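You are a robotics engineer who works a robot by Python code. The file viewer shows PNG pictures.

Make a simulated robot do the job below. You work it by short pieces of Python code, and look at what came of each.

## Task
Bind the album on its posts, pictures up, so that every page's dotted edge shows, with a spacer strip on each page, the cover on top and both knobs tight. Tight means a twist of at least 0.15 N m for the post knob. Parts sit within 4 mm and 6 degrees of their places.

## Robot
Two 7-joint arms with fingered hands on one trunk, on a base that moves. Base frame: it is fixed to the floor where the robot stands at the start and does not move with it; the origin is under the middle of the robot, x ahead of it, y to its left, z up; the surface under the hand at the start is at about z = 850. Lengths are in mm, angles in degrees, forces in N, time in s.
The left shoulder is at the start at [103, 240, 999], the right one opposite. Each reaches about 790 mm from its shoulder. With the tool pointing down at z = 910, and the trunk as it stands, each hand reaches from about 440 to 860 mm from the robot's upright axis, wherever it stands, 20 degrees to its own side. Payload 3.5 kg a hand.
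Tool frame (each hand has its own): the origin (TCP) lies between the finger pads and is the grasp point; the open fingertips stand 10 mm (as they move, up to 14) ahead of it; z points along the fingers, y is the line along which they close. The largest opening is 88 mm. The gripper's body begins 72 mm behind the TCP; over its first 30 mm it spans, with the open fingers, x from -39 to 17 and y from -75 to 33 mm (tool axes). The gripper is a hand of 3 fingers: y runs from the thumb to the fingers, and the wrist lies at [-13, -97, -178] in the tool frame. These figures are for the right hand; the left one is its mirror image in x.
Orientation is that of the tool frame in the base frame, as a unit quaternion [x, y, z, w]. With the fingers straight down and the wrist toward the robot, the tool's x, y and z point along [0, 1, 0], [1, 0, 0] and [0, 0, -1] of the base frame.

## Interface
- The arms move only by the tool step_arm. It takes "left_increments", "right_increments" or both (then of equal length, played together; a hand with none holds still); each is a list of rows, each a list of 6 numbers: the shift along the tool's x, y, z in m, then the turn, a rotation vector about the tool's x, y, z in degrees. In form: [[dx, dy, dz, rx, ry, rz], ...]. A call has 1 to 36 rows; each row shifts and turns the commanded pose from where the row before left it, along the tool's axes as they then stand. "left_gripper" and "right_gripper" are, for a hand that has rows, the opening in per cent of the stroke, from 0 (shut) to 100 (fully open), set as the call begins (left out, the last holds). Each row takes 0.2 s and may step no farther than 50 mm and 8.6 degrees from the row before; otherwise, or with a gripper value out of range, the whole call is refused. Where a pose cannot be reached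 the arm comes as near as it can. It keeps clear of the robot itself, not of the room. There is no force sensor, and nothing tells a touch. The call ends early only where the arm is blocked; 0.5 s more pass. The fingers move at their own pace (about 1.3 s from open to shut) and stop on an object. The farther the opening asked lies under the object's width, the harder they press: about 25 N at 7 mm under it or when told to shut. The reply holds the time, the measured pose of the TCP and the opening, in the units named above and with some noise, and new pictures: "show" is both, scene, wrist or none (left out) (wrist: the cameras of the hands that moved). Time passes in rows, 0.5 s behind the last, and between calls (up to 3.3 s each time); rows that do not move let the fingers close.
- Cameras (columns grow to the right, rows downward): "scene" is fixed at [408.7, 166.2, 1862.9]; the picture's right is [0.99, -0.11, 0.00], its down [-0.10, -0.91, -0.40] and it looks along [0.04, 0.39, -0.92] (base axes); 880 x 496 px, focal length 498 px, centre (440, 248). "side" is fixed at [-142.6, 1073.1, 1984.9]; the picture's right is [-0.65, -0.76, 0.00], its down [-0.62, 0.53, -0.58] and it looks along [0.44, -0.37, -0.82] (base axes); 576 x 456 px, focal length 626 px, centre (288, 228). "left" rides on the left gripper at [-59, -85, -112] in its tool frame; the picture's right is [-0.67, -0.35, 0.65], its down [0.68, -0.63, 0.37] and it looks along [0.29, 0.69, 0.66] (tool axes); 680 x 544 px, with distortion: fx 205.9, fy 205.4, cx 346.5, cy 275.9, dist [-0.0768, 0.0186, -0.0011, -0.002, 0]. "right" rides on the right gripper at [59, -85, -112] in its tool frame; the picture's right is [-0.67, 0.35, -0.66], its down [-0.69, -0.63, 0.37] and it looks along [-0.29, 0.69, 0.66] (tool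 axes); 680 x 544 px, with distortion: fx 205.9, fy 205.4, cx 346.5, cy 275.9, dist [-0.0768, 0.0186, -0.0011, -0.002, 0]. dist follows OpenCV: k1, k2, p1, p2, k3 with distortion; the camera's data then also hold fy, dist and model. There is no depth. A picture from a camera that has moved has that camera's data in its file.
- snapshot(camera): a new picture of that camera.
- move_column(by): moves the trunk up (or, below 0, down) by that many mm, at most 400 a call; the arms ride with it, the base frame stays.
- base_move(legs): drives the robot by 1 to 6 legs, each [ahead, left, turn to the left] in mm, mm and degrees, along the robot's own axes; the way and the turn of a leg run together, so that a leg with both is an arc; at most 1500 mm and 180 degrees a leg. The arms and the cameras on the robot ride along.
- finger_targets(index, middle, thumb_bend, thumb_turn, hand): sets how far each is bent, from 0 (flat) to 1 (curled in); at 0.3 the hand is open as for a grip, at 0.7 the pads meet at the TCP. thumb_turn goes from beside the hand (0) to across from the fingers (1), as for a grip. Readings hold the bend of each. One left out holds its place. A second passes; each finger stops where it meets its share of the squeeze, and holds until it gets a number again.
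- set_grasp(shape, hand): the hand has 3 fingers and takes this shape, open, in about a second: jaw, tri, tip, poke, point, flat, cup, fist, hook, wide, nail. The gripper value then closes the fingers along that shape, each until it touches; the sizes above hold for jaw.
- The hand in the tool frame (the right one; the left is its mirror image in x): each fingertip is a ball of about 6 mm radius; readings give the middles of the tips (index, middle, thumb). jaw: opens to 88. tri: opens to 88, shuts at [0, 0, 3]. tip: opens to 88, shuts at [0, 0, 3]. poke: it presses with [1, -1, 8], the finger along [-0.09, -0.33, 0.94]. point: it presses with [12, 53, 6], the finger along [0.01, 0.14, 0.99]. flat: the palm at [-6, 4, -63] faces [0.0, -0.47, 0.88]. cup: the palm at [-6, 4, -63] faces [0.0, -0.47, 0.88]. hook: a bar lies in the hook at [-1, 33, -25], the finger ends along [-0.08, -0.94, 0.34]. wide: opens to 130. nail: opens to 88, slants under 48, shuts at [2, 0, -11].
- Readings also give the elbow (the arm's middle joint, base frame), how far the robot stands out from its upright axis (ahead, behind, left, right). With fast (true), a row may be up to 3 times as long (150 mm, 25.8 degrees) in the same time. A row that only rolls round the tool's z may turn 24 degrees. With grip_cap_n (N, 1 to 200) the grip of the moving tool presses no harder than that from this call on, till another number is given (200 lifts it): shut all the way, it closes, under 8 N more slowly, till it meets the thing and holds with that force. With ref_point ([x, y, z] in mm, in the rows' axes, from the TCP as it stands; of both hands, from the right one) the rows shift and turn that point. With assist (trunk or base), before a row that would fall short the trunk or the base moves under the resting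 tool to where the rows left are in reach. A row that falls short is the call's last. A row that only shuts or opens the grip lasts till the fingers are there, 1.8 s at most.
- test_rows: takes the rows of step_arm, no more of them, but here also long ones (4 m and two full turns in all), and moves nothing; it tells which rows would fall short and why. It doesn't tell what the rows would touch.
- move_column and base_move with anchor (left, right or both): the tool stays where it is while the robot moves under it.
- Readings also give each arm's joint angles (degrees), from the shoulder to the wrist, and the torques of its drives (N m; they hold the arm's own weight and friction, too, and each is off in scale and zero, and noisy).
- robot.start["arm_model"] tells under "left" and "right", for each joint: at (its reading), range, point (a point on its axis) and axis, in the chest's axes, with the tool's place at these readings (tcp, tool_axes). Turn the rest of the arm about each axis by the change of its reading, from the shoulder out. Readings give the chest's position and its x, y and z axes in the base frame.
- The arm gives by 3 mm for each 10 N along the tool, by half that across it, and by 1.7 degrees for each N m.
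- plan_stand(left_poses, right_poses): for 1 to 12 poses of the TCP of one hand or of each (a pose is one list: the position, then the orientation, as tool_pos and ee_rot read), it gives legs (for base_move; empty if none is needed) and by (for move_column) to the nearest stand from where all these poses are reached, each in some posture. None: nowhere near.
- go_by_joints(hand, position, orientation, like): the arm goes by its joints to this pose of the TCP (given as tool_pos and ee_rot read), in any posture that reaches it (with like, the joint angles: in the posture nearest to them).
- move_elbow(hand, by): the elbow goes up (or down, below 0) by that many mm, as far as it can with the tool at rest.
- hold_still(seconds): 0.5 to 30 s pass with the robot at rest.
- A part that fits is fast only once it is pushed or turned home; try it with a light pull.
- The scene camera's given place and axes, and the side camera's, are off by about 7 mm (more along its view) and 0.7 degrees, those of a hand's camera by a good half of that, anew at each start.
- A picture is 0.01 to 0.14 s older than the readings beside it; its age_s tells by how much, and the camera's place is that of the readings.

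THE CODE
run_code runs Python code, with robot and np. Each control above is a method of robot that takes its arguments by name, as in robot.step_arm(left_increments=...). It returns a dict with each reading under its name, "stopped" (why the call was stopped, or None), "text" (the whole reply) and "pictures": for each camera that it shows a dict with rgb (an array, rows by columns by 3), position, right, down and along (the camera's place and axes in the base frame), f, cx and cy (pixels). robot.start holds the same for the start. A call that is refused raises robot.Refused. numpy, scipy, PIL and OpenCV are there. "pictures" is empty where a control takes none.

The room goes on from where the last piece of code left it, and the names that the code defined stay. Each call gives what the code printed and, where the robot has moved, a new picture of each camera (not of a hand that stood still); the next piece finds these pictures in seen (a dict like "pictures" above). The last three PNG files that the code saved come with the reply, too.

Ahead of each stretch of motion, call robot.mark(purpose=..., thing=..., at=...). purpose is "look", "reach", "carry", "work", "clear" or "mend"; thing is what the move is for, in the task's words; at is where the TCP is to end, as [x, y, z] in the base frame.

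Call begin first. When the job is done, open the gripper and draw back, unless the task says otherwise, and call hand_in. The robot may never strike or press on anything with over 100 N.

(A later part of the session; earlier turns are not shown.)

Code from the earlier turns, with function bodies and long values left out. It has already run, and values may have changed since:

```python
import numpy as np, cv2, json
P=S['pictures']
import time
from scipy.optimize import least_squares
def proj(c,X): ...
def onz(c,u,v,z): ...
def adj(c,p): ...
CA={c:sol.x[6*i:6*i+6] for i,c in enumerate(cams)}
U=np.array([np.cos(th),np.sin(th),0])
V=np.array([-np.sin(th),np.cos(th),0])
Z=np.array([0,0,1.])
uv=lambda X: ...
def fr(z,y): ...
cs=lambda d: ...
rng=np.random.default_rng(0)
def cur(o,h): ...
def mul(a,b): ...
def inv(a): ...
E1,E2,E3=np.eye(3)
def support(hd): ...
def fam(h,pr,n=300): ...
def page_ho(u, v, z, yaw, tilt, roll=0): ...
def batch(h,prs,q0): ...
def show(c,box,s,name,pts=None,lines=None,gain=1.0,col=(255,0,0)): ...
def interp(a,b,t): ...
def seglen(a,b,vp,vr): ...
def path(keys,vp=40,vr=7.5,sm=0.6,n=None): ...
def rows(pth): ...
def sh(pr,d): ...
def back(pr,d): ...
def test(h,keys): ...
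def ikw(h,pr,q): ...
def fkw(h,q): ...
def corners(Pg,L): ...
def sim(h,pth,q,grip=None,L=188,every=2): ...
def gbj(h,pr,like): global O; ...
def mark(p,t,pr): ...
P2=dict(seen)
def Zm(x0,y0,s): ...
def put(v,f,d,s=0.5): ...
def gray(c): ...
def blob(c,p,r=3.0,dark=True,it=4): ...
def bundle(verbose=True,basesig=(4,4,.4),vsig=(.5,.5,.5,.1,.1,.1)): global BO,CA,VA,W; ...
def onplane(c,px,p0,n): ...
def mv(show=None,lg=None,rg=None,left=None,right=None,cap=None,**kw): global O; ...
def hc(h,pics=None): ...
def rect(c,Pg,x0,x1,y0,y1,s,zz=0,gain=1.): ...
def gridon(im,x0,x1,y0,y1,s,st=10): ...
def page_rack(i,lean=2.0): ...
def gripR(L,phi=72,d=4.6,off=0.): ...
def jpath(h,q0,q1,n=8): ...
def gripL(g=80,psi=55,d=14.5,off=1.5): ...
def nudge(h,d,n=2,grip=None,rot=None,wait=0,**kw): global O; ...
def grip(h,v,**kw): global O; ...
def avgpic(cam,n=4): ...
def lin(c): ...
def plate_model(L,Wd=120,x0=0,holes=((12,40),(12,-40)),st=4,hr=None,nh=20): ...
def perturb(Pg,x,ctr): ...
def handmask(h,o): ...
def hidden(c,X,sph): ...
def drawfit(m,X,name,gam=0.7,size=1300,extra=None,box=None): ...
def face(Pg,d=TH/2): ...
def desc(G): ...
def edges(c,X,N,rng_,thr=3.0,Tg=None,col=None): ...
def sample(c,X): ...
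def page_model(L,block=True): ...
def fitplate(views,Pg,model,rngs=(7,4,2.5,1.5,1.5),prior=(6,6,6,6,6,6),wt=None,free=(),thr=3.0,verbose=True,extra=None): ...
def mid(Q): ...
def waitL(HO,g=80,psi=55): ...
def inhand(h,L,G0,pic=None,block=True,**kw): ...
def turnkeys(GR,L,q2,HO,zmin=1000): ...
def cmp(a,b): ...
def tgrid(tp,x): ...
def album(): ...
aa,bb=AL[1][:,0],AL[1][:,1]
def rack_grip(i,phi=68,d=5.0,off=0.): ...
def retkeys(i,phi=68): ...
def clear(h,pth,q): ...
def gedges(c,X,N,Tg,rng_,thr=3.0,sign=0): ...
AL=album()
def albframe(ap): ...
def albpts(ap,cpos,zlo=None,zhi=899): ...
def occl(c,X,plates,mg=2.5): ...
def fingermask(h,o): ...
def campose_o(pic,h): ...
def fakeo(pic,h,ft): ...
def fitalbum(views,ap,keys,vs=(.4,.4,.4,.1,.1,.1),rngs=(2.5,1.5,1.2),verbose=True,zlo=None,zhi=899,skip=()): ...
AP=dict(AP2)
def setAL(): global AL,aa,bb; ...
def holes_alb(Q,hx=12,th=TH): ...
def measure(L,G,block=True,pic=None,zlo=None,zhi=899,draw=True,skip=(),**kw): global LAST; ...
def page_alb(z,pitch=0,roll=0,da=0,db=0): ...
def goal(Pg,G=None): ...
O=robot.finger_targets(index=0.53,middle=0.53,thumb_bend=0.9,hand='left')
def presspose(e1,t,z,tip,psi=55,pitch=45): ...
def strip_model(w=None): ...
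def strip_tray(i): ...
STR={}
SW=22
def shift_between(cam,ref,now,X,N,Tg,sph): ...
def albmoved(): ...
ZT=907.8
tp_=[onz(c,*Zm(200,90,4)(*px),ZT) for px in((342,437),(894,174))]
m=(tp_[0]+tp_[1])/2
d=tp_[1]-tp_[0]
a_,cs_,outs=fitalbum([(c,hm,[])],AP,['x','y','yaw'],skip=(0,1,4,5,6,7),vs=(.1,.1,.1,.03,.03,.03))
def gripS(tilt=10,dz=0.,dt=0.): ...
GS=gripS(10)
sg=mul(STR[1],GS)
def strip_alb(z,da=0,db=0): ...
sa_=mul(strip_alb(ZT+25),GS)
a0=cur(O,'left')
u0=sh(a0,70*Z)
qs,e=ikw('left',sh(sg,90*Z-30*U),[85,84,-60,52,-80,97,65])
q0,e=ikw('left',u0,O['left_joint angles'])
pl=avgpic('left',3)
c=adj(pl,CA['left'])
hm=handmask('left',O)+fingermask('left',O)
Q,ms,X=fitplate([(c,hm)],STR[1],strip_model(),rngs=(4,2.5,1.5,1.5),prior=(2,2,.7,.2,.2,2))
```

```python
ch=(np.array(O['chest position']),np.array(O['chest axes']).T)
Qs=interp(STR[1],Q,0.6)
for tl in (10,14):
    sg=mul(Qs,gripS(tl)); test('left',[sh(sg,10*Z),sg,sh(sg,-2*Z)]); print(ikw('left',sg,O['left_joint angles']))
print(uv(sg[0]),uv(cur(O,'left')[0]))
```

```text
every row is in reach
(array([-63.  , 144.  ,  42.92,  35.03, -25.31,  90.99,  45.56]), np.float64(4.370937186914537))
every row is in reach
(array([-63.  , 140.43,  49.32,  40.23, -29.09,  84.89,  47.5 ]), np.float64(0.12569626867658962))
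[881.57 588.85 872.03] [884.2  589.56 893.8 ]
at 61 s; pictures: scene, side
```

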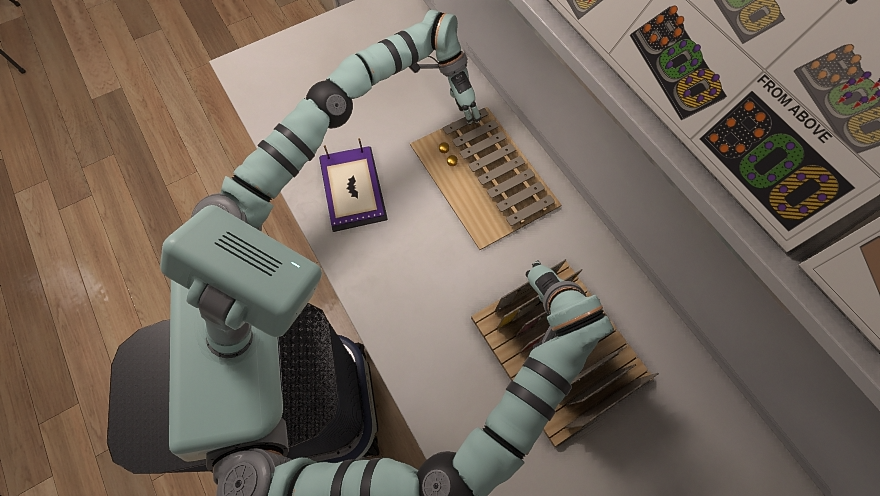

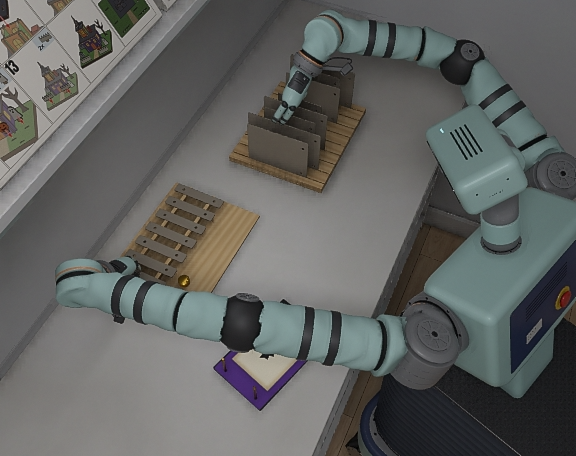

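```python
GS=gripS(10,dz=-0.4); sg=mul(Qs,GS)
mv(left=[sh(sg,10*Z),(sg,4,3)],vp=7)
def tipsin(F,h='left'):
    tp=cur(O,h); return ((tp[0]+np.array(O[h+'_fingertips'])@tp[1].T-F[0])@F[1]).round(1).tolist()
print(tipsin(Qs))
pl=avgpic('left',3); c=adj(pl,CA['left']); hm=handmask('left',O)+fingermask('left',O)
Q,ms,X=fitplate([(c,hm)],Qs,strip_model(),rngs=(4,2.5,1.5,1.5),prior=(2,2,.7,.2,.2,2)); print(cmp(Qs,Q),tipsin(Q)); drawfit(ms[0],X,'a.png')
```

```text
t=63.1 left rows 6 err [-1.16  0.53 -0.01] [-0.03  0.14 -0.19] open 30.9 q [-65.5, 143.2, 51.3, 33.7, -32.9, 93.1, 47.1]
[[32.9, -7.2, -2.6], [32.2, 5.9, -0.8], [-9.0, -3.2, -1.3]]
  fit 1:5/+0.17/0.17 2:10/-0.02/0.09 3:4/-0.67/0.67 5:14/+0.07/0.25 extra [0.71 4.99]
(array([-0.7 , -0.6 , -0.53]), array([ 0.01, -0.11, -0.15])) [[33.6, -6.5, -2.1], [32.9, 6.6, -0.4], [-8.3, -2.6, -0.7]]
at 63 s; pictures: scene, left, side, a.png
```

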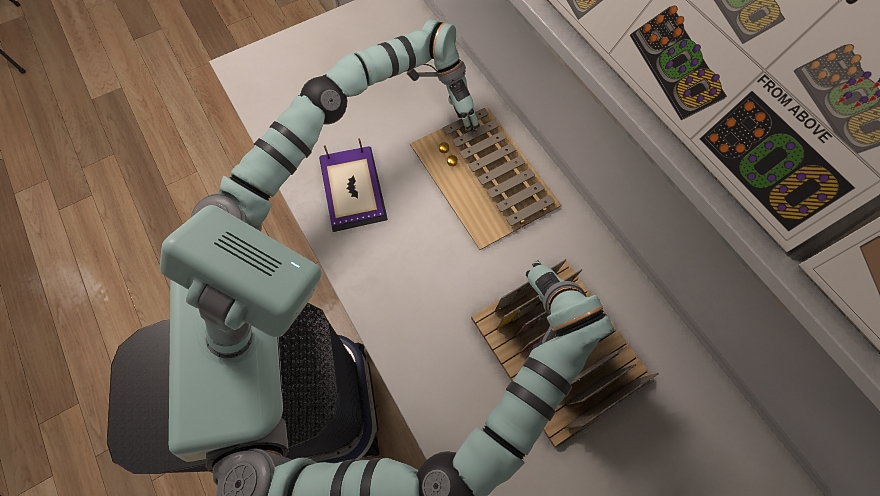

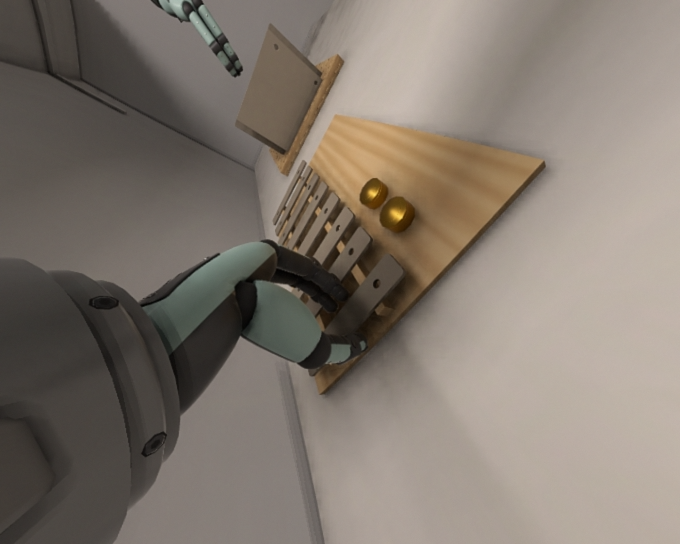

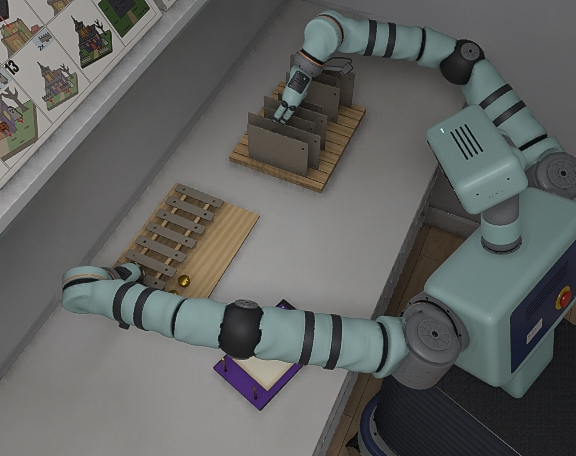

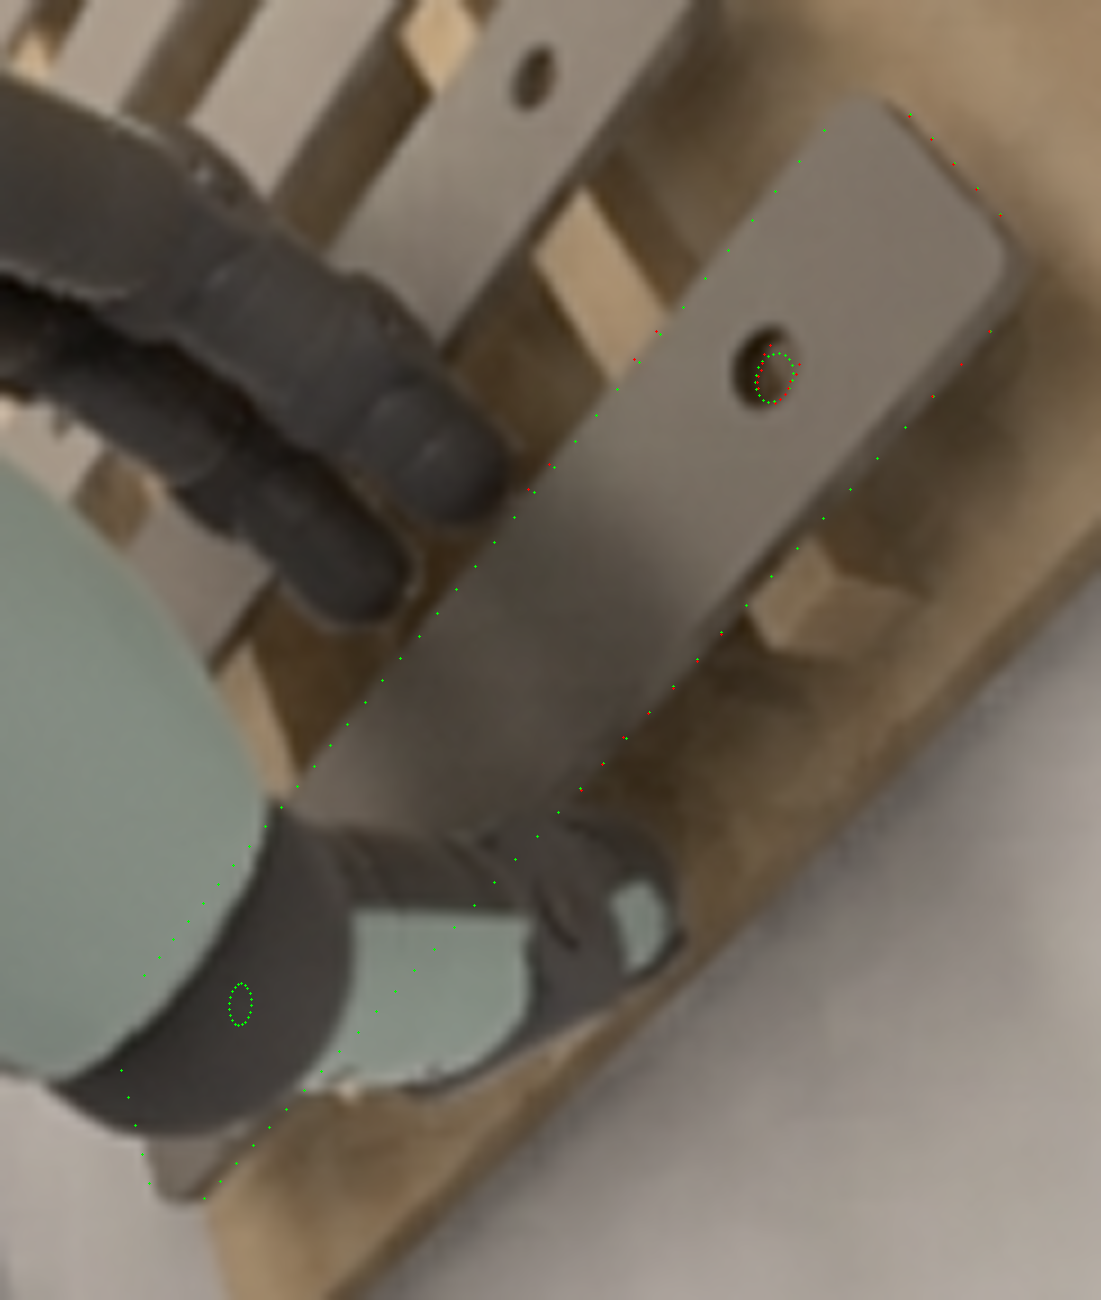

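```python
nudge('left',-0.6*Z,n=1,grip=0,wait=3,grip_cap_n=12)
print(tipsin(Qs))
GSm=mul(inv(Qs),cur(O,'left'))
mark('carry','spacer strip 1',mul(strip_alb(861),GS))
a0=cur(O,'left')
mv(left=[sh(a0,14*Z),sh(a0,30*Z-8*U)],vp=8)
pl=avgpic('left',3); c=adj(pl,CA['left']); print(O['left_fingertips'],O['left_opening'])
Qp=mul(cur(O,'left'),inv(GSm)); M=strip_model()[0]
show(c,(290,240,420,390),9,'a.png',Qp[0]+M@Qp[1].T,gain=1.6)
```

```text
t=64.4 None moved [ 0.05 -0.13  0.1 ] at [880.63 589.24 871.9 ] open 19.2 [[-4.9, 14.3, 2.7], [9.2, 14.0, 2.8], [0.6, -15.1, 1.9]]
[[25.9, -7.9, -2.7], [25.6, 6.0, -0.3], [-3.5, -2.7, -1.0]]
t=66.1 left rows 6 err [-1.62 -1.47 -0.7 ] [0. 0. 0.] open 18.3 q [-58.4, 140.1, 49.2, 39.0, -35.9, 93.1, 50.2]
[[-4.9, 14.3, 2.7], [8.8, 12.2, 2.7], [0.6, -15.1, 1.9]] 18.3
at 66 s; pictures: scene, left, side, a.png
```

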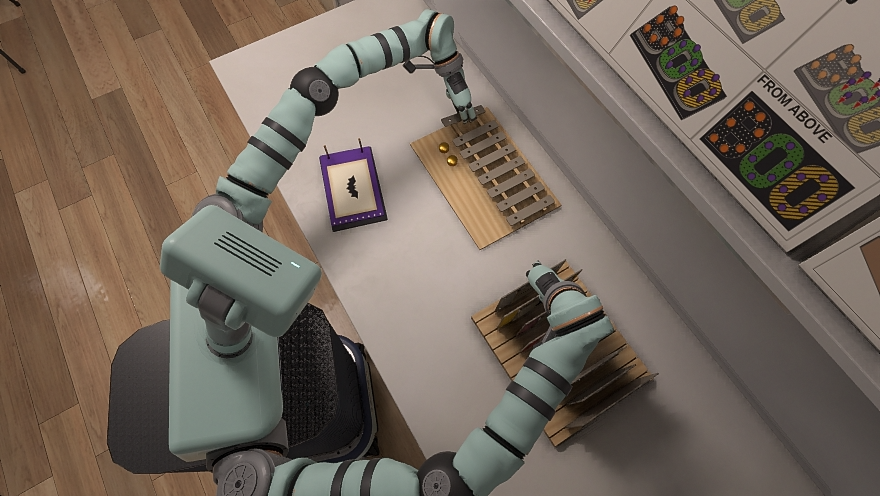

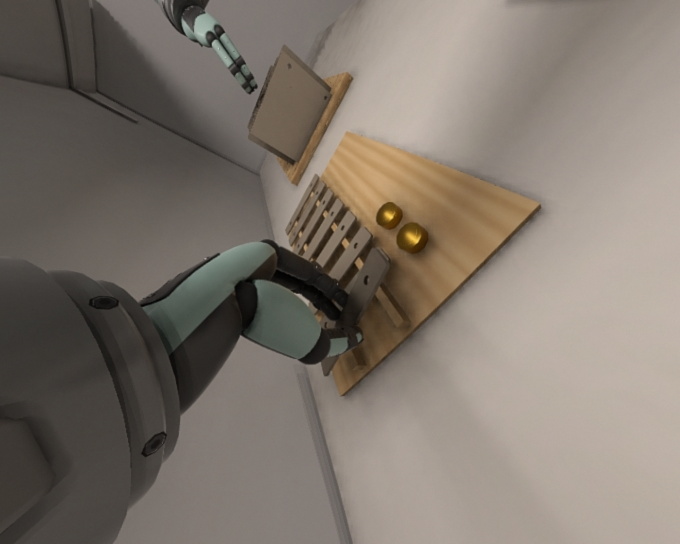

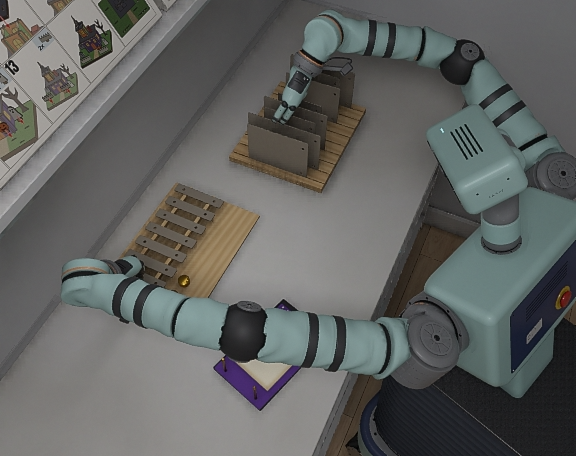

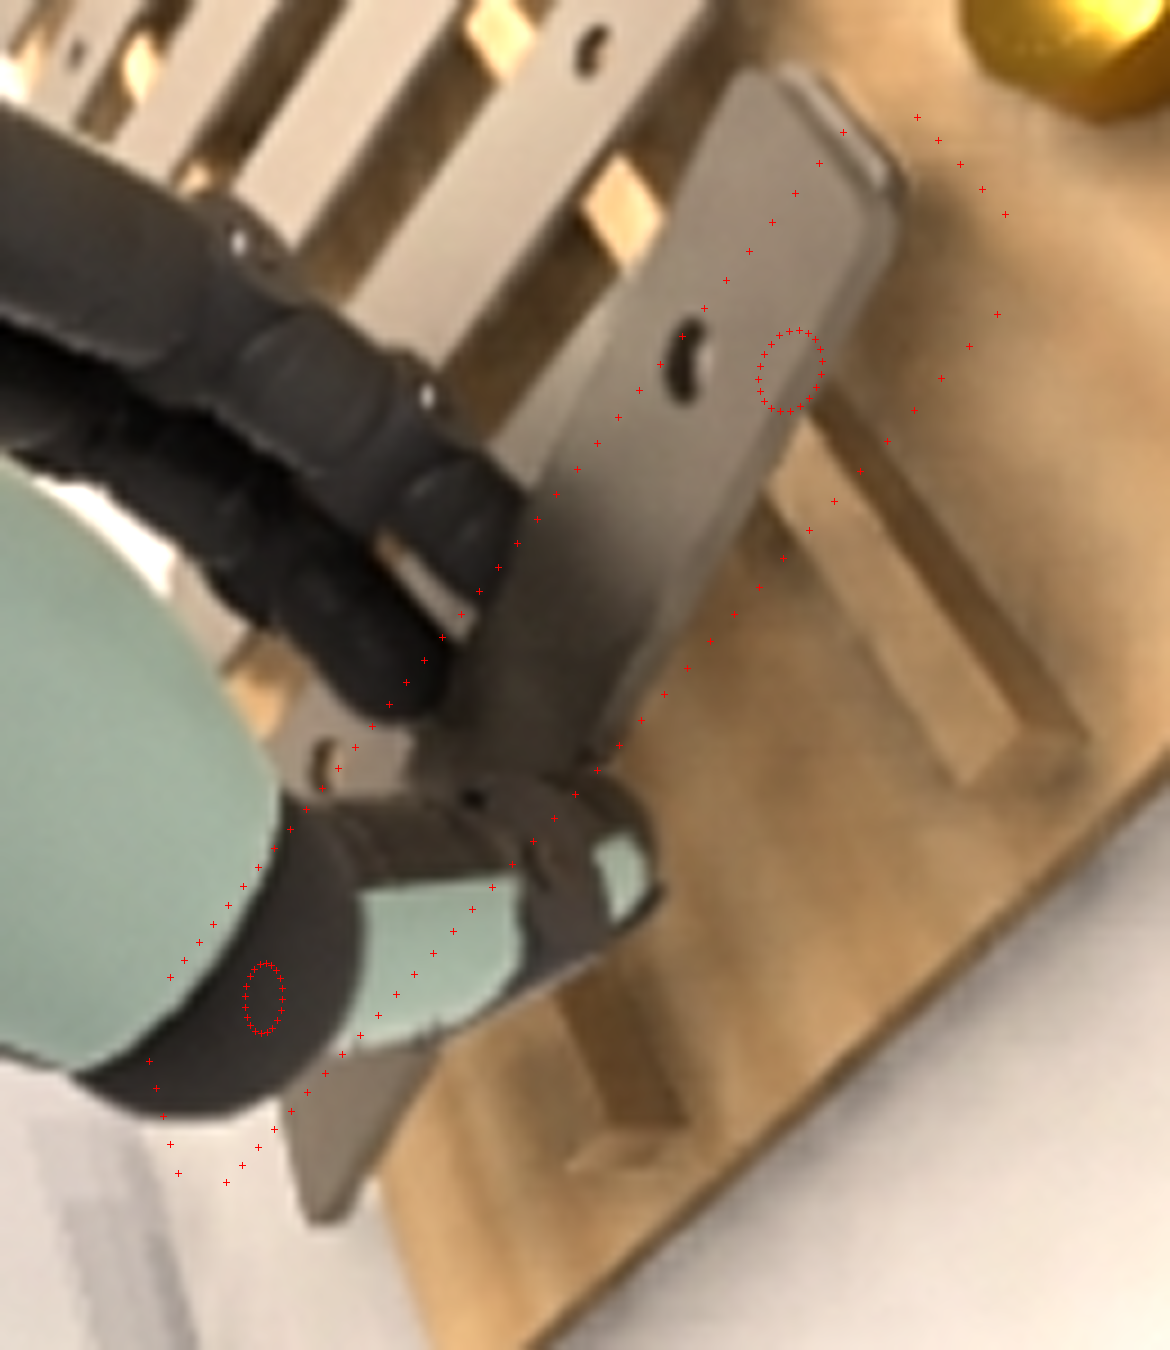

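```python
ST_T=3.0; SHR=3.05
def strip_edges(Pg,cpos,st=2.5):
    """visible edges of the strip: points, outward normal, tangent, tag (strip frame)"""
    cp=Pg[1].T@(cpos-Pg[0]); w=SW/2; M=[];N=[];tag=[]
    for k,(a,b,nv) in enumerate((((12-w+4,60),(12+w-4,60),(0,1)),((12-w+4,-60),(12+w-4,-60),(0,-1)),((12-w,-56),(12-w,56),(-1,0)),((12+w,-56),(12+w,56),(1,0)))):
        a=np.array(a,float);b=np.array(b,float);nv3=np.r_[nv,0.]; n=int(np.linalg.norm(b-a)/(st if k>1 else 1.5))+1
        side=(cp-np.r_[a,0])@nv3>0
        for t in np.linspace(0,1,n):
            M.append(np.r_[a+(b-a)*t,0]);N.append(nv3);tag.append(k)
            if side: M.append(np.r_[a+(b-a)*t,-ST_T]);N.append(nv3);tag.append(6+k)
    for j,hy in enumerate((40,-40)):
        for a in np.linspace(0,2*np.pi,20,endpoint=False): M.append([12+SHR*np.cos(a),hy+SHR*np.sin(a),0]);N.append([-np.cos(a),-np.sin(a),0]);tag.append(4+j)
    return np.array(M),np.array(N),np.array(tag)
def thumbpx(c,o,h='left'):
    """pixel mask of the hand, from balls along the thumb"""
    tp=cur(o,h); tt=np.array(o[h+'_fingertips'][2]); y0=tt[1]
    ch_=[(tt,7.5),(np.array([0,-24+(y0+17)*.7,-17]),9.5),(np.array([0,-33+(y0+17)*.35,-45]),11.5),(np.array([0,-22+(y0+17)*.2,-62]),16),(np.array([0,-12,-85]),20)]; out=[]
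    for (a,ra),(b,rb) in zip(ch_[:-1],ch_[1:]):
        for t in np.linspace(0,1,7): out.append((tp[0]+tp[1]@(a+(b-a)*t),ra+(rb-ra)*t))
    return out
def fitstrip(c,o,Q0,search=True,verbose=True,sig=(2,2,2,5,8,4),name='a.png',ns=3000):
    M,N,tag=strip_edges(Q0,c['position']); Tg=np.cross(E3,N); ctr=np.array([12,0,-1.5]); sph=thumbpx(c,o); sig=np.array(sig,float)
    G=np.log(lin(c)+12); gx=np.stack([cv2.Sobel(cv2.GaussianBlur(G[...,k],(0,0),0.6),cv2.CV_32F,1,0)/8 for k in range(3)],-1); gy=np.stack([cv2.Sobel(cv2.GaussianBlur(G[...,k],(0,0),0.6),cv2.CV_32F,0,1)/8 for k in range(3)],-1)
    def score(x):
        Q=perturb(Q0,x,ctr); X=Q[0]+M@Q[1].T; p=proj(c,X); t=proj(c,X+.3*Tg@Q[1].T)-p; t/=np.linalg.norm(t,axis=1)[:,None]; pf=p.astype(np.float32)
        a=cv2.remap(gx,pf[None,:,0],pf[None,:,1],cv2.INTER_LINEAR)[0];b=cv2.remap(gy,pf[None,:,0],pf[None,:,1],cv2.INTER_LINEAR)[0]
        gn=np.linalg.norm(-a*t[:,1:]+b*t[:,:1],axis=1); gt=np.linalg.norm(a*t[:,:1]+b*t[:,1:],axis=1); s=np.clip(gn-1.5*gt,0,None); s=s/(s+0.06)
        return (s*vis).sum()-0.5*((x/sig)**2).sum()
    x=np.zeros(6); vis=~hidden(c,Q0[0]+M@Q0[1].T,sph)
    if search:
        xs=rng.normal(size=(ns,6))*sig*0.7; sc_=np.array([score(x) for x in xs]); top=[]
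        from scipy.optimize import minimize
        for j in np.argsort(-sc_)[:10]:
            r=minimize(lambda y:-score(y*sig),xs[j]/sig,method='Nelder-Mead',options=dict(initial_simplex=xs[j]/sig+np.r_[np.zeros((1,6)),np.eye(6)*.25],maxfev=500,xatol=.01,fatol=.02)); top.append((r.fun,r.x*sig))
        top.sort(key=lambda a:a[0]); x=top[0][1]
        if verbose: print('  search',[round(-t[0],1) for t in top[:5]],x)
    for r_ in (1.2,1.0,0.9):
        Q=perturb(Q0,x,ctr); X=Q[0]+M@Q[1].T; e,n,ok=gedges(c,X,N@Q[1].T,Tg@Q[1].T,r_,1.2,0); ok&=~hidden(c,X,sph)
        def rs(x):
            Q=perturb(Q0,x,ctr); return np.r_[((proj(c,Q[0]+M@Q[1].T)-e)*n).sum(1)[ok]/.3,x/sig]
        so=least_squares(rs,x,loss='cauchy',f_scale=1.5); x=so.x
    Q=perturb(Q0,x,ctr); X=Q[0]+M@Q[1].T; r=((proj(c,X)-e)*n).sum(1)
    if verbose: print('  strip',' '.join(f'{t}:{(ok&(tag==t)).sum()}/{np.median(r[ok&(tag==t)]):+.2f}' for t in np.unique(tag) if (ok&(tag==t)).any()),'sd',np.sqrt(np.diag(np.linalg.inv(so.jac.T@so.jac))))
    if name: drawfit((c,e,n,ok),X,name,gam=0.55)
    return Q
t0=time.time()
Q=fitstrip(c,O,mul(cur(O,'left'),inv(gripS(3)))); print(cmp(Qp,Q),tipsin(Q),time.time()-t0)
```

```text
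search [np.float64(23.2), np.float64(21.1), np.float64(19.6), np.float64(19.5), np.float64(19.0)] [ 2.47 -4.47  1.22 -1.82  2.1   3.13]
  strip 0:4/+0.01 1:9/+0.07 2:16/+0.15 3:16/+0.01 5:9/-0.34 7:7/-0.26 8:18/-0.11 sd [0.36 0.09 0.41 0.51 0.52 0.42]
(array([-0.8 , -8.3 ,  4.11]), array([9.9 , 3.01, 7.25])) [[26.8, -4.1, -5.1], [26.4, 9.8, -5.1], [-1.7, 4.9, -6.1]] 2.7699637413024902
at 66 s; pictures: a.png
```

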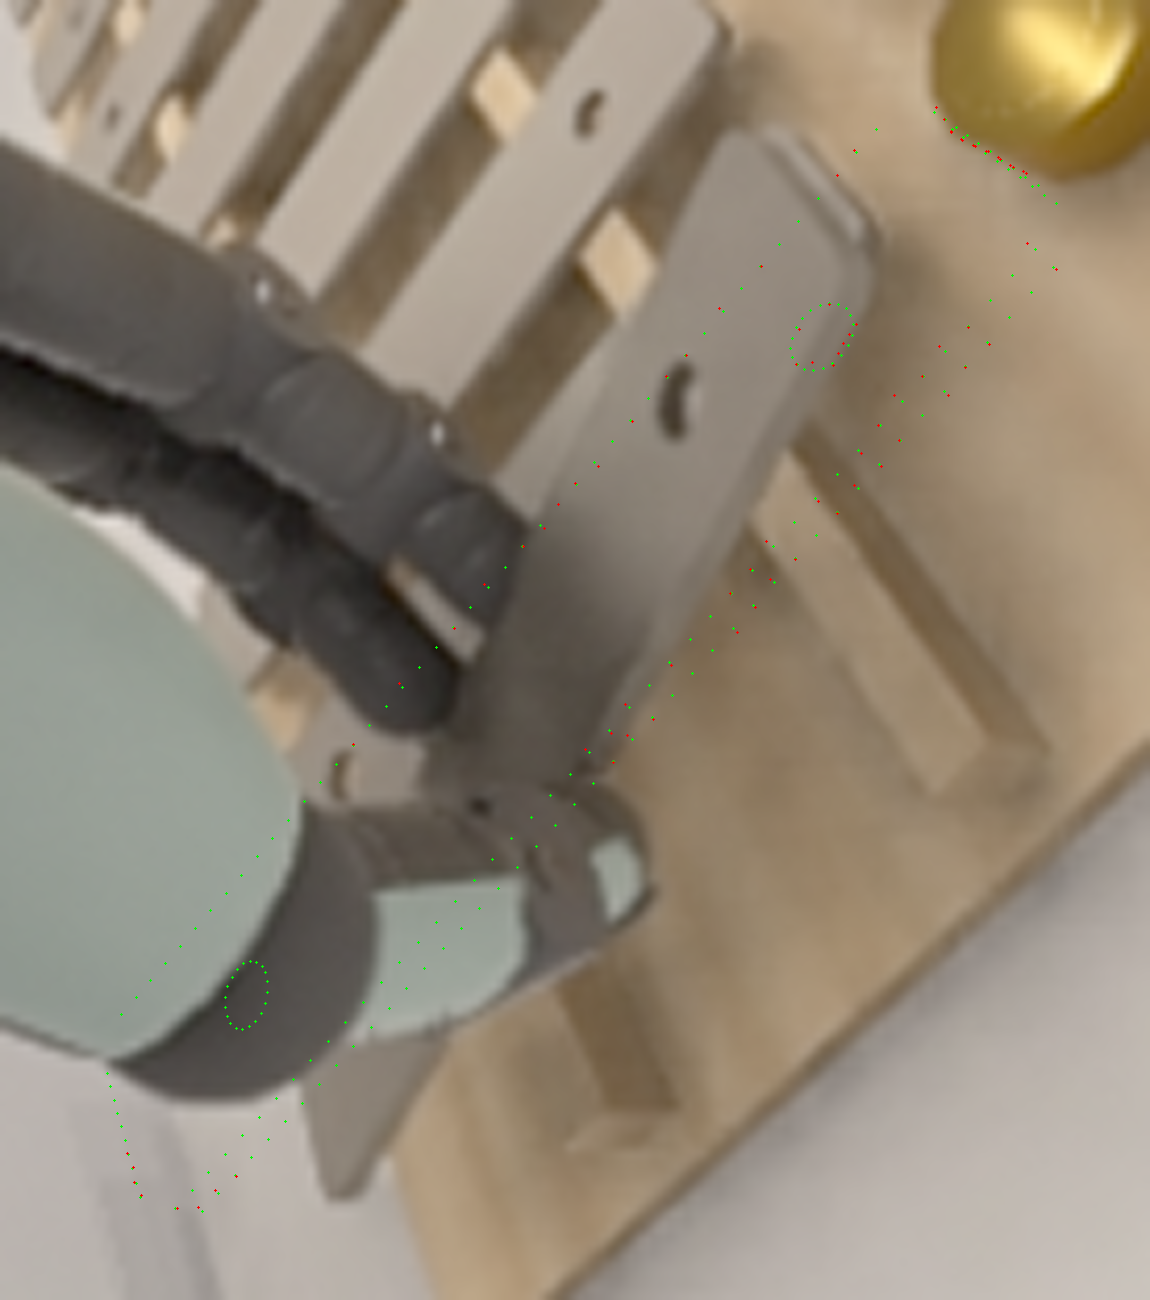

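```python
def seed(c,Q0,pts,sig=(3,3,3,10,10,10)):
    ctr=np.array([12,0,-1.5]); M=np.array([p[0] for p in pts],float); px=np.array([p[1] for p in pts])
    x=least_squares(lambda x:np.r_[((proj(c,(lambda Q:Q[0]+M@Q[1].T)(perturb(Q0,x,ctr)))-px)/.7).ravel(),x/sig],np.zeros(6)); print('seed',x.x,x.fun[:-6].round(1)); return perturb(Q0,x.x,ctr)
f=Zm(290,240,9)
Q1=seed(c,Qp,[((23,-60,0),f(752,52)),((1,-60,0),f(878,212)),((12,-40,0),f(694,362)),((1,60,0),f(316,1245))])
Q=fitstrip(c,O,Q1,sig=(.7,.7,.7,1.5,3,1.5),ns=500); print(cmp(Qp,Q),tipsin(Q))
```

```text
seed [ -0.85   0.98  -1.08 -12.74   7.01   1.92] [-0.1 -0.1  0.1  0.3 -0.  -0.3 -0.1  0.1]
  search [np.float64(75.9), np.float64(75.9), np.float64(75.8), np.float64(75.8), np.float64(75.8)] [ 0.43  0.31  0.61 -0.1  -0.34 -0.5 ]
  strip 0:4/-0.02 1:10/-0.16 2:25/-0.11 3:22/-0.03 5:19/+0.00 7:9/+0.10 8:28/+0.13 sd [0.36 0.27 0.25 0.17 0.31 0.23]
(array([0.15, 1.62, 0.22]), array([-12.31,   5.51,   1.95])) [[25.7, -9.8, -2.5], [23.7, 2.9, 2.5], [-3.6, -3.8, -2.4]]
at 66 s; pictures: a.png
```

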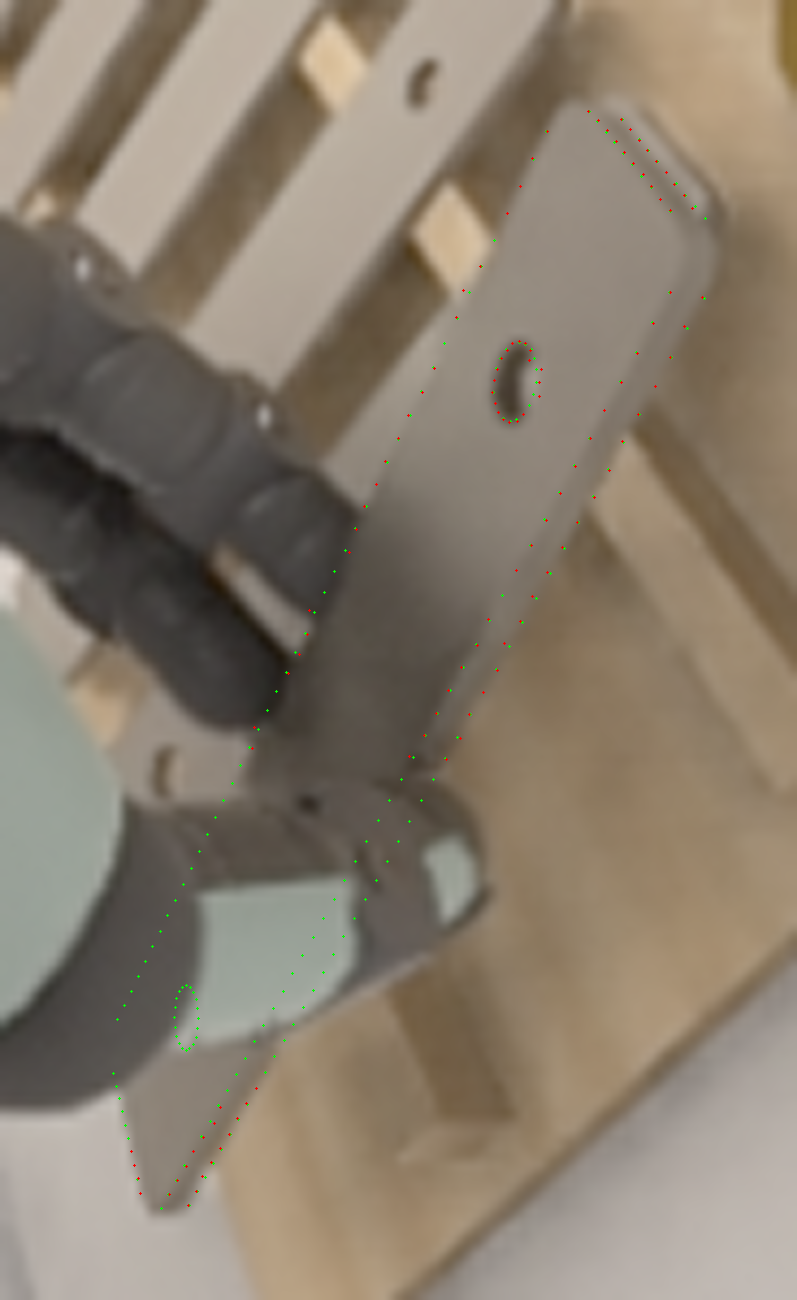

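```python
GSm=mul(inv(Q),cur(O,'left'))
O=robot.hold_still(seconds=1.0); print(O['t'],O['left_fingertips'],O['left_opening'])
pl=avgpic('left',3); c=adj(pl,CA['left'])
Q0=mul(cur(O,'left'),inv(GSm)); Q=fitstrip(c,O,Q0,sig=(1,1,1,4,6,2),ns=1500); print(cmp(Q0,Q),tipsin(Q))
```

```text
67.1 [[-4.9, 14.3, 2.7], [8.7, 13.1, 3.1], [0.2, -14.5, 2.7]] 18.4
  search [np.float64(77.8), np.float64(77.8), np.float64(77.8), np.float64(77.7), np.float64(77.7)] [-0.33  0.21 -0.08 -1.03  1.81 -1.87]
  strip 0:4/-0.01 1:10/-0.20 2:24/-0.13 3:24/-0.00 5:19/-0.03 7:10/+0.08 8:28/+0.11 sd [0.35 0.27 0.26 0.17 0.3  0.22]
(array([-0.17,  0.59,  0.02]), array([-0.54,  0.45, -1.39])) [[26.2, -9.8, -2.4], [24.7, 2.9, 2.4], [-2.6, -4.6, -3.4]]
at 67 s; pictures: scene, side, a.png
```

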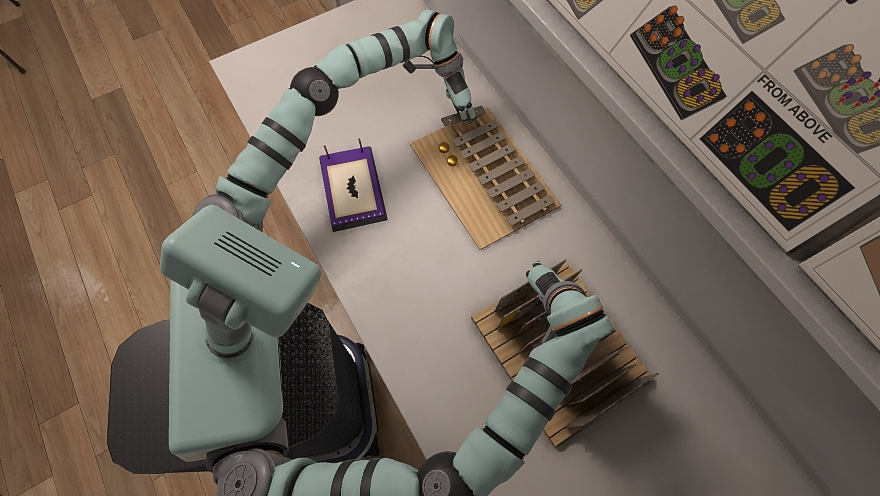

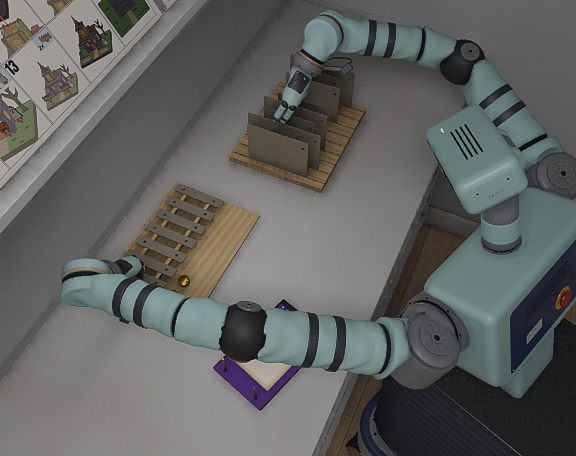

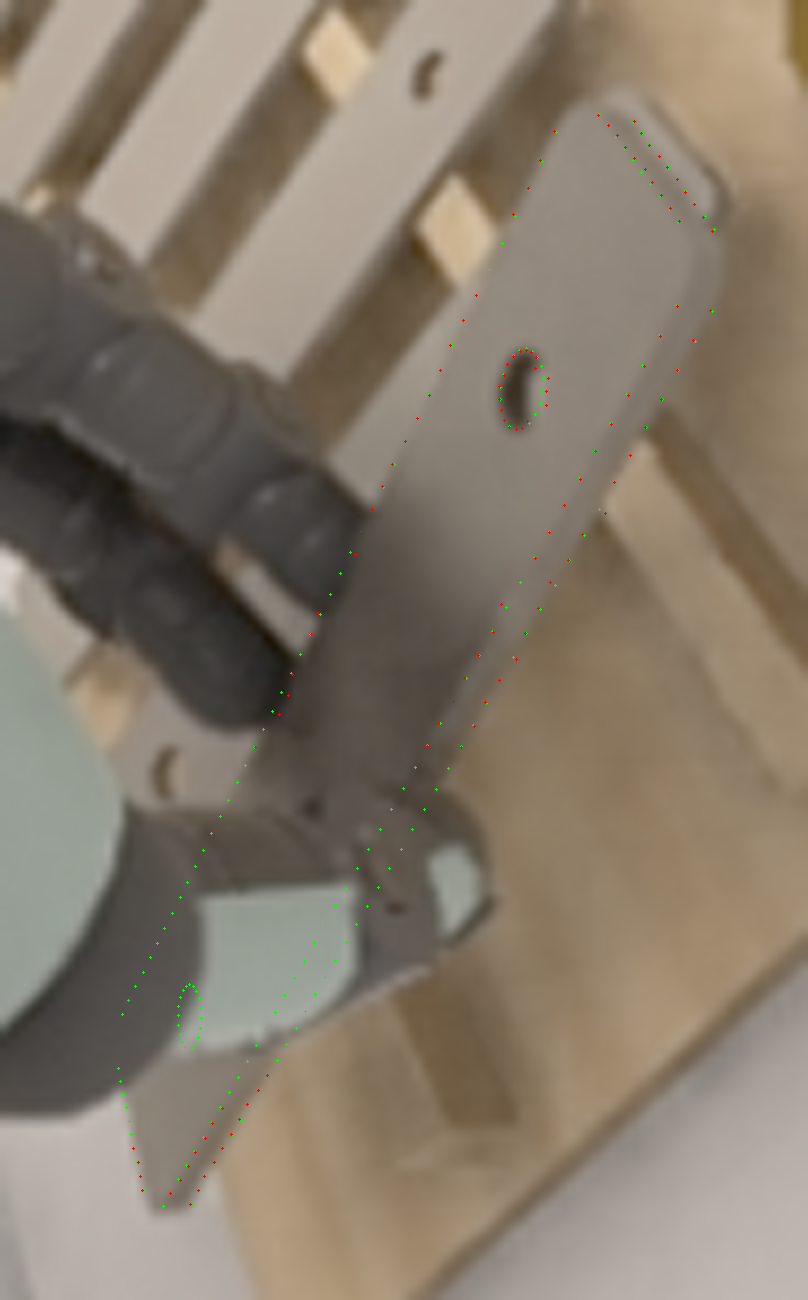

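```python
GSm=mul(inv(Q),cur(O,'left'))
hv=mul(strip_alb(ZT+18),GSm); a0=cur(O,'left')
ks=[sh(a0,45*Z-40*U),sh(hv,25*Z+30*U),(hv,15,5)]
test('left',[k if len(k)==2 else k[0] for k in ks]+[mul(strip_alb(861),GSm)])
mark('carry','spacer strip 1',mul(strip_alb(861),GSm))
mv(left=ks,vp=32,vr=6); print(uv(np.array(O['left_elbow'])),O['left_fingertips'])
pl=avgpic('left',4); c=adj(pl,CA['left'])
Q0=mul(cur(O,'left'),inv(GSm)); Q=fitstrip(c,O,Q0,sig=(1,1,1,4,6,2),ns=1500); print(cmp(Q0,Q),tipsin(Q),holes_alb(Q))
show(c,(290,220,470,420),6,'b.png',np.array([AL[0]+b*bb+z*Z for b in(-40,40) for z in np.arange(ZT,855,-10)]),gain=1.4)
```

```text
every row is in reach
t=70.6 left rows 13 err [1.24 2.11 1.89] [-0.03 -0.2   0.23] open 18.0 q [-30.0, 67.7, 73.7, 112.7, -84.5, 114.0, 55.6]
[313.75 836.58 959.2 ] [[-4.9, 14.3, 2.7], [9.5, 12.4, 2.9], [-1.5, -14.9, 2.5]]
  search [np.float64(80.5), np.float64(79.4), np.float64(76.5), np.float64(76.4), np.float64(75.4)] [-0.1  -0.84 -1.49 -5.52 -0.13  1.35]
  strip 0:6/-0.11 1:10/-0.04 2:26/-0.18 3:25/+0.02 5:20/-0.03 7:10/+0.13 8:27/+0.12 sd [0.41 0.33 0.28 0.18 0.29 0.26]
(array([ 0.63, -0.63, -2.28]), array([-5.18, -1.34,  1.81])) [[25.2, -9.9, -1.6], [23.6, 3.0, 4.9], [-3.8, -5.3, -2.0]] (array([[ -0.61,   0.21, 929.42],
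       [ -2.73,  -0.17, 921.93]]), np.float64(1.1869485597791132), np.float64(5.372184314408642))
at 71 s; pictures: scene, left, side, a.png, b.png
```

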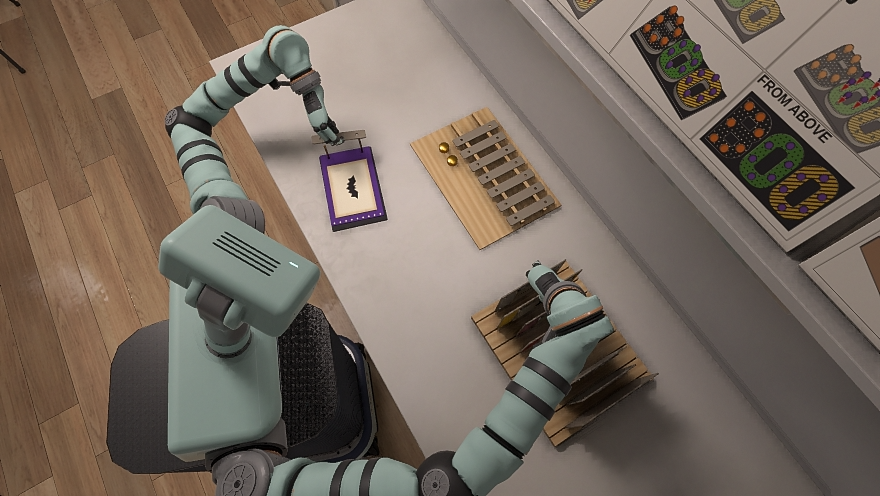

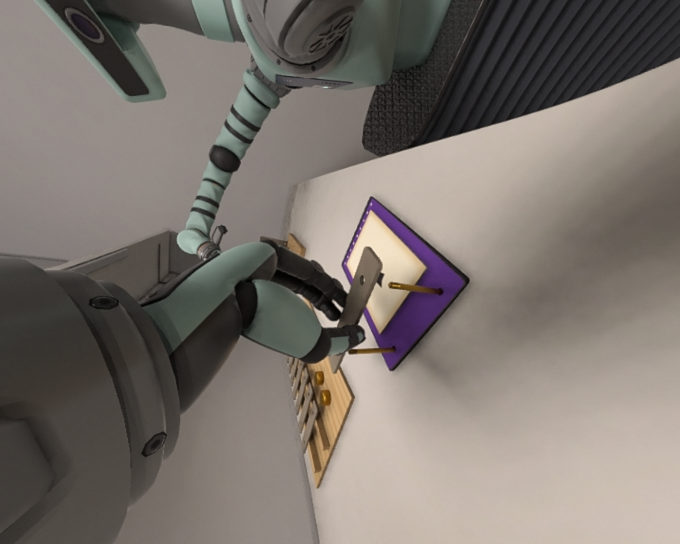

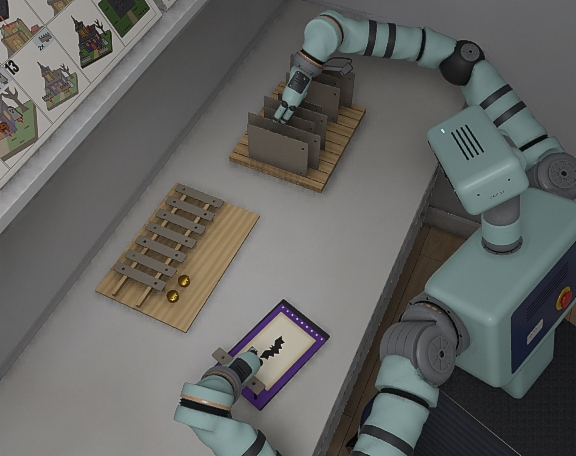

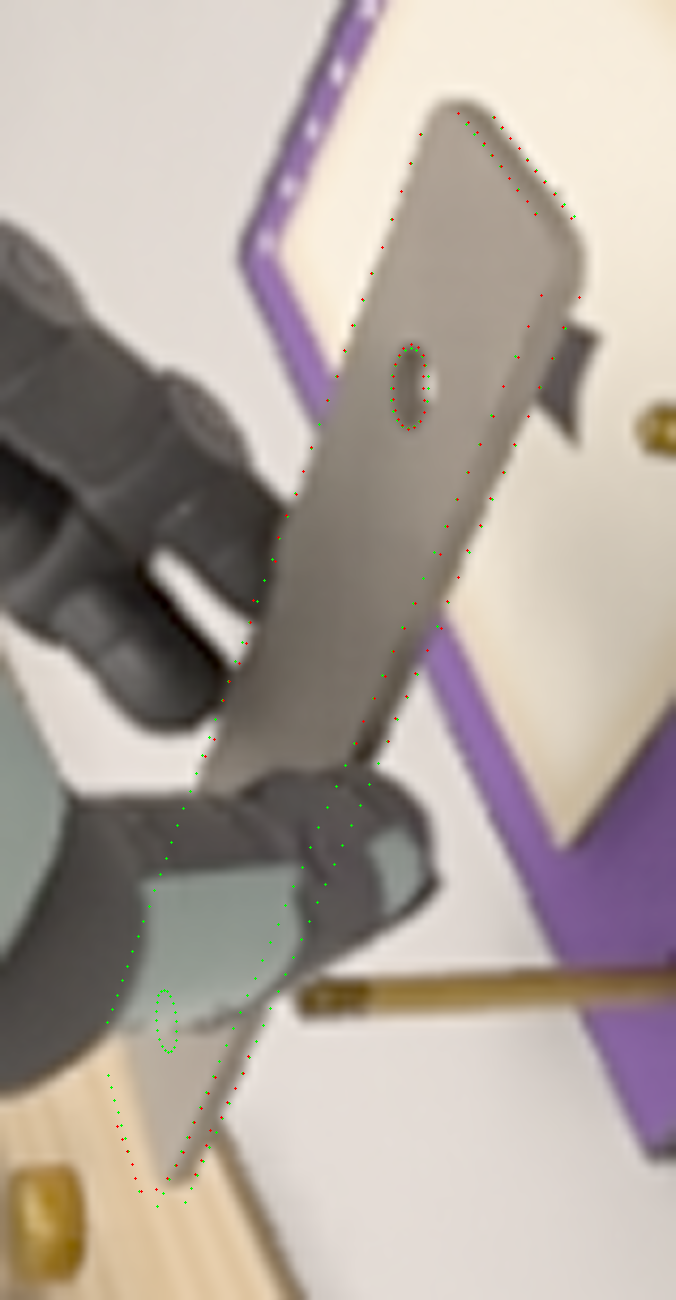

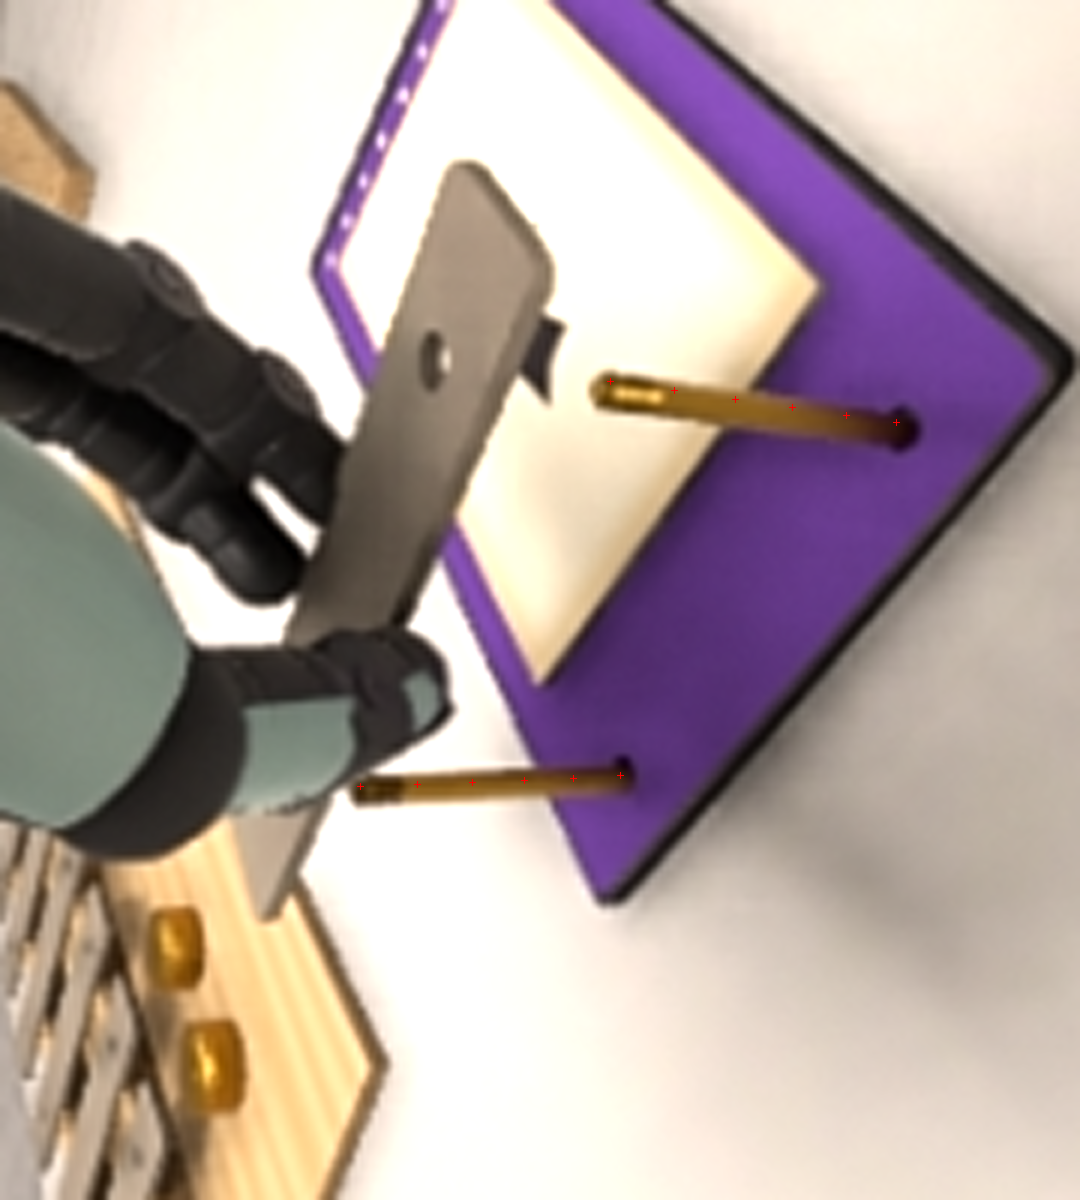

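```python
def refind(pic,plates=(),zlo=None,zhi=None,skip=(),extra_sph=(),vs=(.3,.3,.3,.1,.1,.1),draw=None):
    """album pose from the left camera; returns the refined camera"""
    global AP
    c=adj(pic,CA['left']); sph=handmask('left',O)+fingermask('left',O)+list(extra_sph)
    a_,cs_,outs=fitalbum([(c,sph,list(plates))],AP,['x','y','yaw'],vs=vs,zlo=zlo,zhi=zhi or 904,skip=skip,rngs=(3,2,1.5,1.2))
    print('  album shift',((np.array([a_['x'],a_['y'],0])-AL[0])@AL[1])[:2],'yaw',round(a_['yaw']-AP['yaw'],2)); AP=a_; setAL()
    if draw: drawfit(*outs[0],draw)
    return cs_[0]
def regfixed(cam,plates=(),verbose=True):
    pic=avgpic(cam,4); c=adj(pic,CA[cam]); sph=armmask()
    a_,cs_,outs=fitalbum([(c,sph,list(plates))],AP,[],vs=(3,3,.01,.001,.001,.05),skip=(4,5,6,7),verbose=verbose,rngs=(2,1.2,1.0)); return cs_[0],sph
def armmask():
    out=[]
    for h in('left','right'):
        out+=handmask(h,O)+fingermask(h,O); pw=fkw(h,O[h+'_joint angles'])[1]; tp=cur(O,h)
        for a,b,r in((pw[1],pw[3],58),(pw[3],pw[4],55),(pw[4],pw[5],55),(pw[5],pw[6],52),(pw[6],tp[0]+tp[1]@np.array([0,-40,-110]),40),(pw[6],tp[0]+tp[1]@np.array([-59 if h=='left' else 59,-85,-118]),20)):
            out+=[(a+(b-a)*t,r) for t in np.linspace(0,1,8)]
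    return out
ch=(np.array(O['chest position']),np.array(O['chest axes']).T)
c2=refind(pl,[(Q,1,23,60)],skip=(2,3),zlo=865,draw='b.png')
cSc,sph=regfixed('scene',[(Q,1,23,60)]); cSd,_=regfixed('side',[(Q,1,23,60)])
M=strip_edges(Q,cSc['position'])[0]; X=Q[0]+M@Q[1].T; posts=np.array([AL[0]+b*bb+z*Z for b in(-40,40) for z in np.arange(ZT,855,-10)])
def around(c,X,m=14): p=proj(c,X); return (p[:,0].min()-m,p[:,1].min()-m,p[:,0].max()+m,p[:,1].max()+m)
show(cSc,around(cSc,np.r_[X,posts]),14,'a.png',np.r_[X[::2],posts],gain=1.3); show(cSd,around(cSd,np.r_[X,posts]),14,'c.png',np.r_[X[::2],posts],gain=1.5)
```

```text
alb 0:38/-0.05 1:64/+0.01 4:18/+0.03 5:18/+0.06 6:17/+0.14 7:15/-0.01 cam [-0.55 -0.04 -0.14  0.03 -0.06 -0.05]
  album shift [0.76 1.98] yaw 0.04
  alb 0:31/-0.26 1:64/+0.13 2:64/+0.11 3:20/-0.35 cam [ 1.28  2.73  0.   -0.    0.    0.  ]
  alb 1:64/+0.12 2:52/+0.15 3:20/-0.01 cam [ 1.17 -1.63 -0.    0.   -0.   -0.  ]
at 71 s; pictures: b.png, a.png, c.png
```

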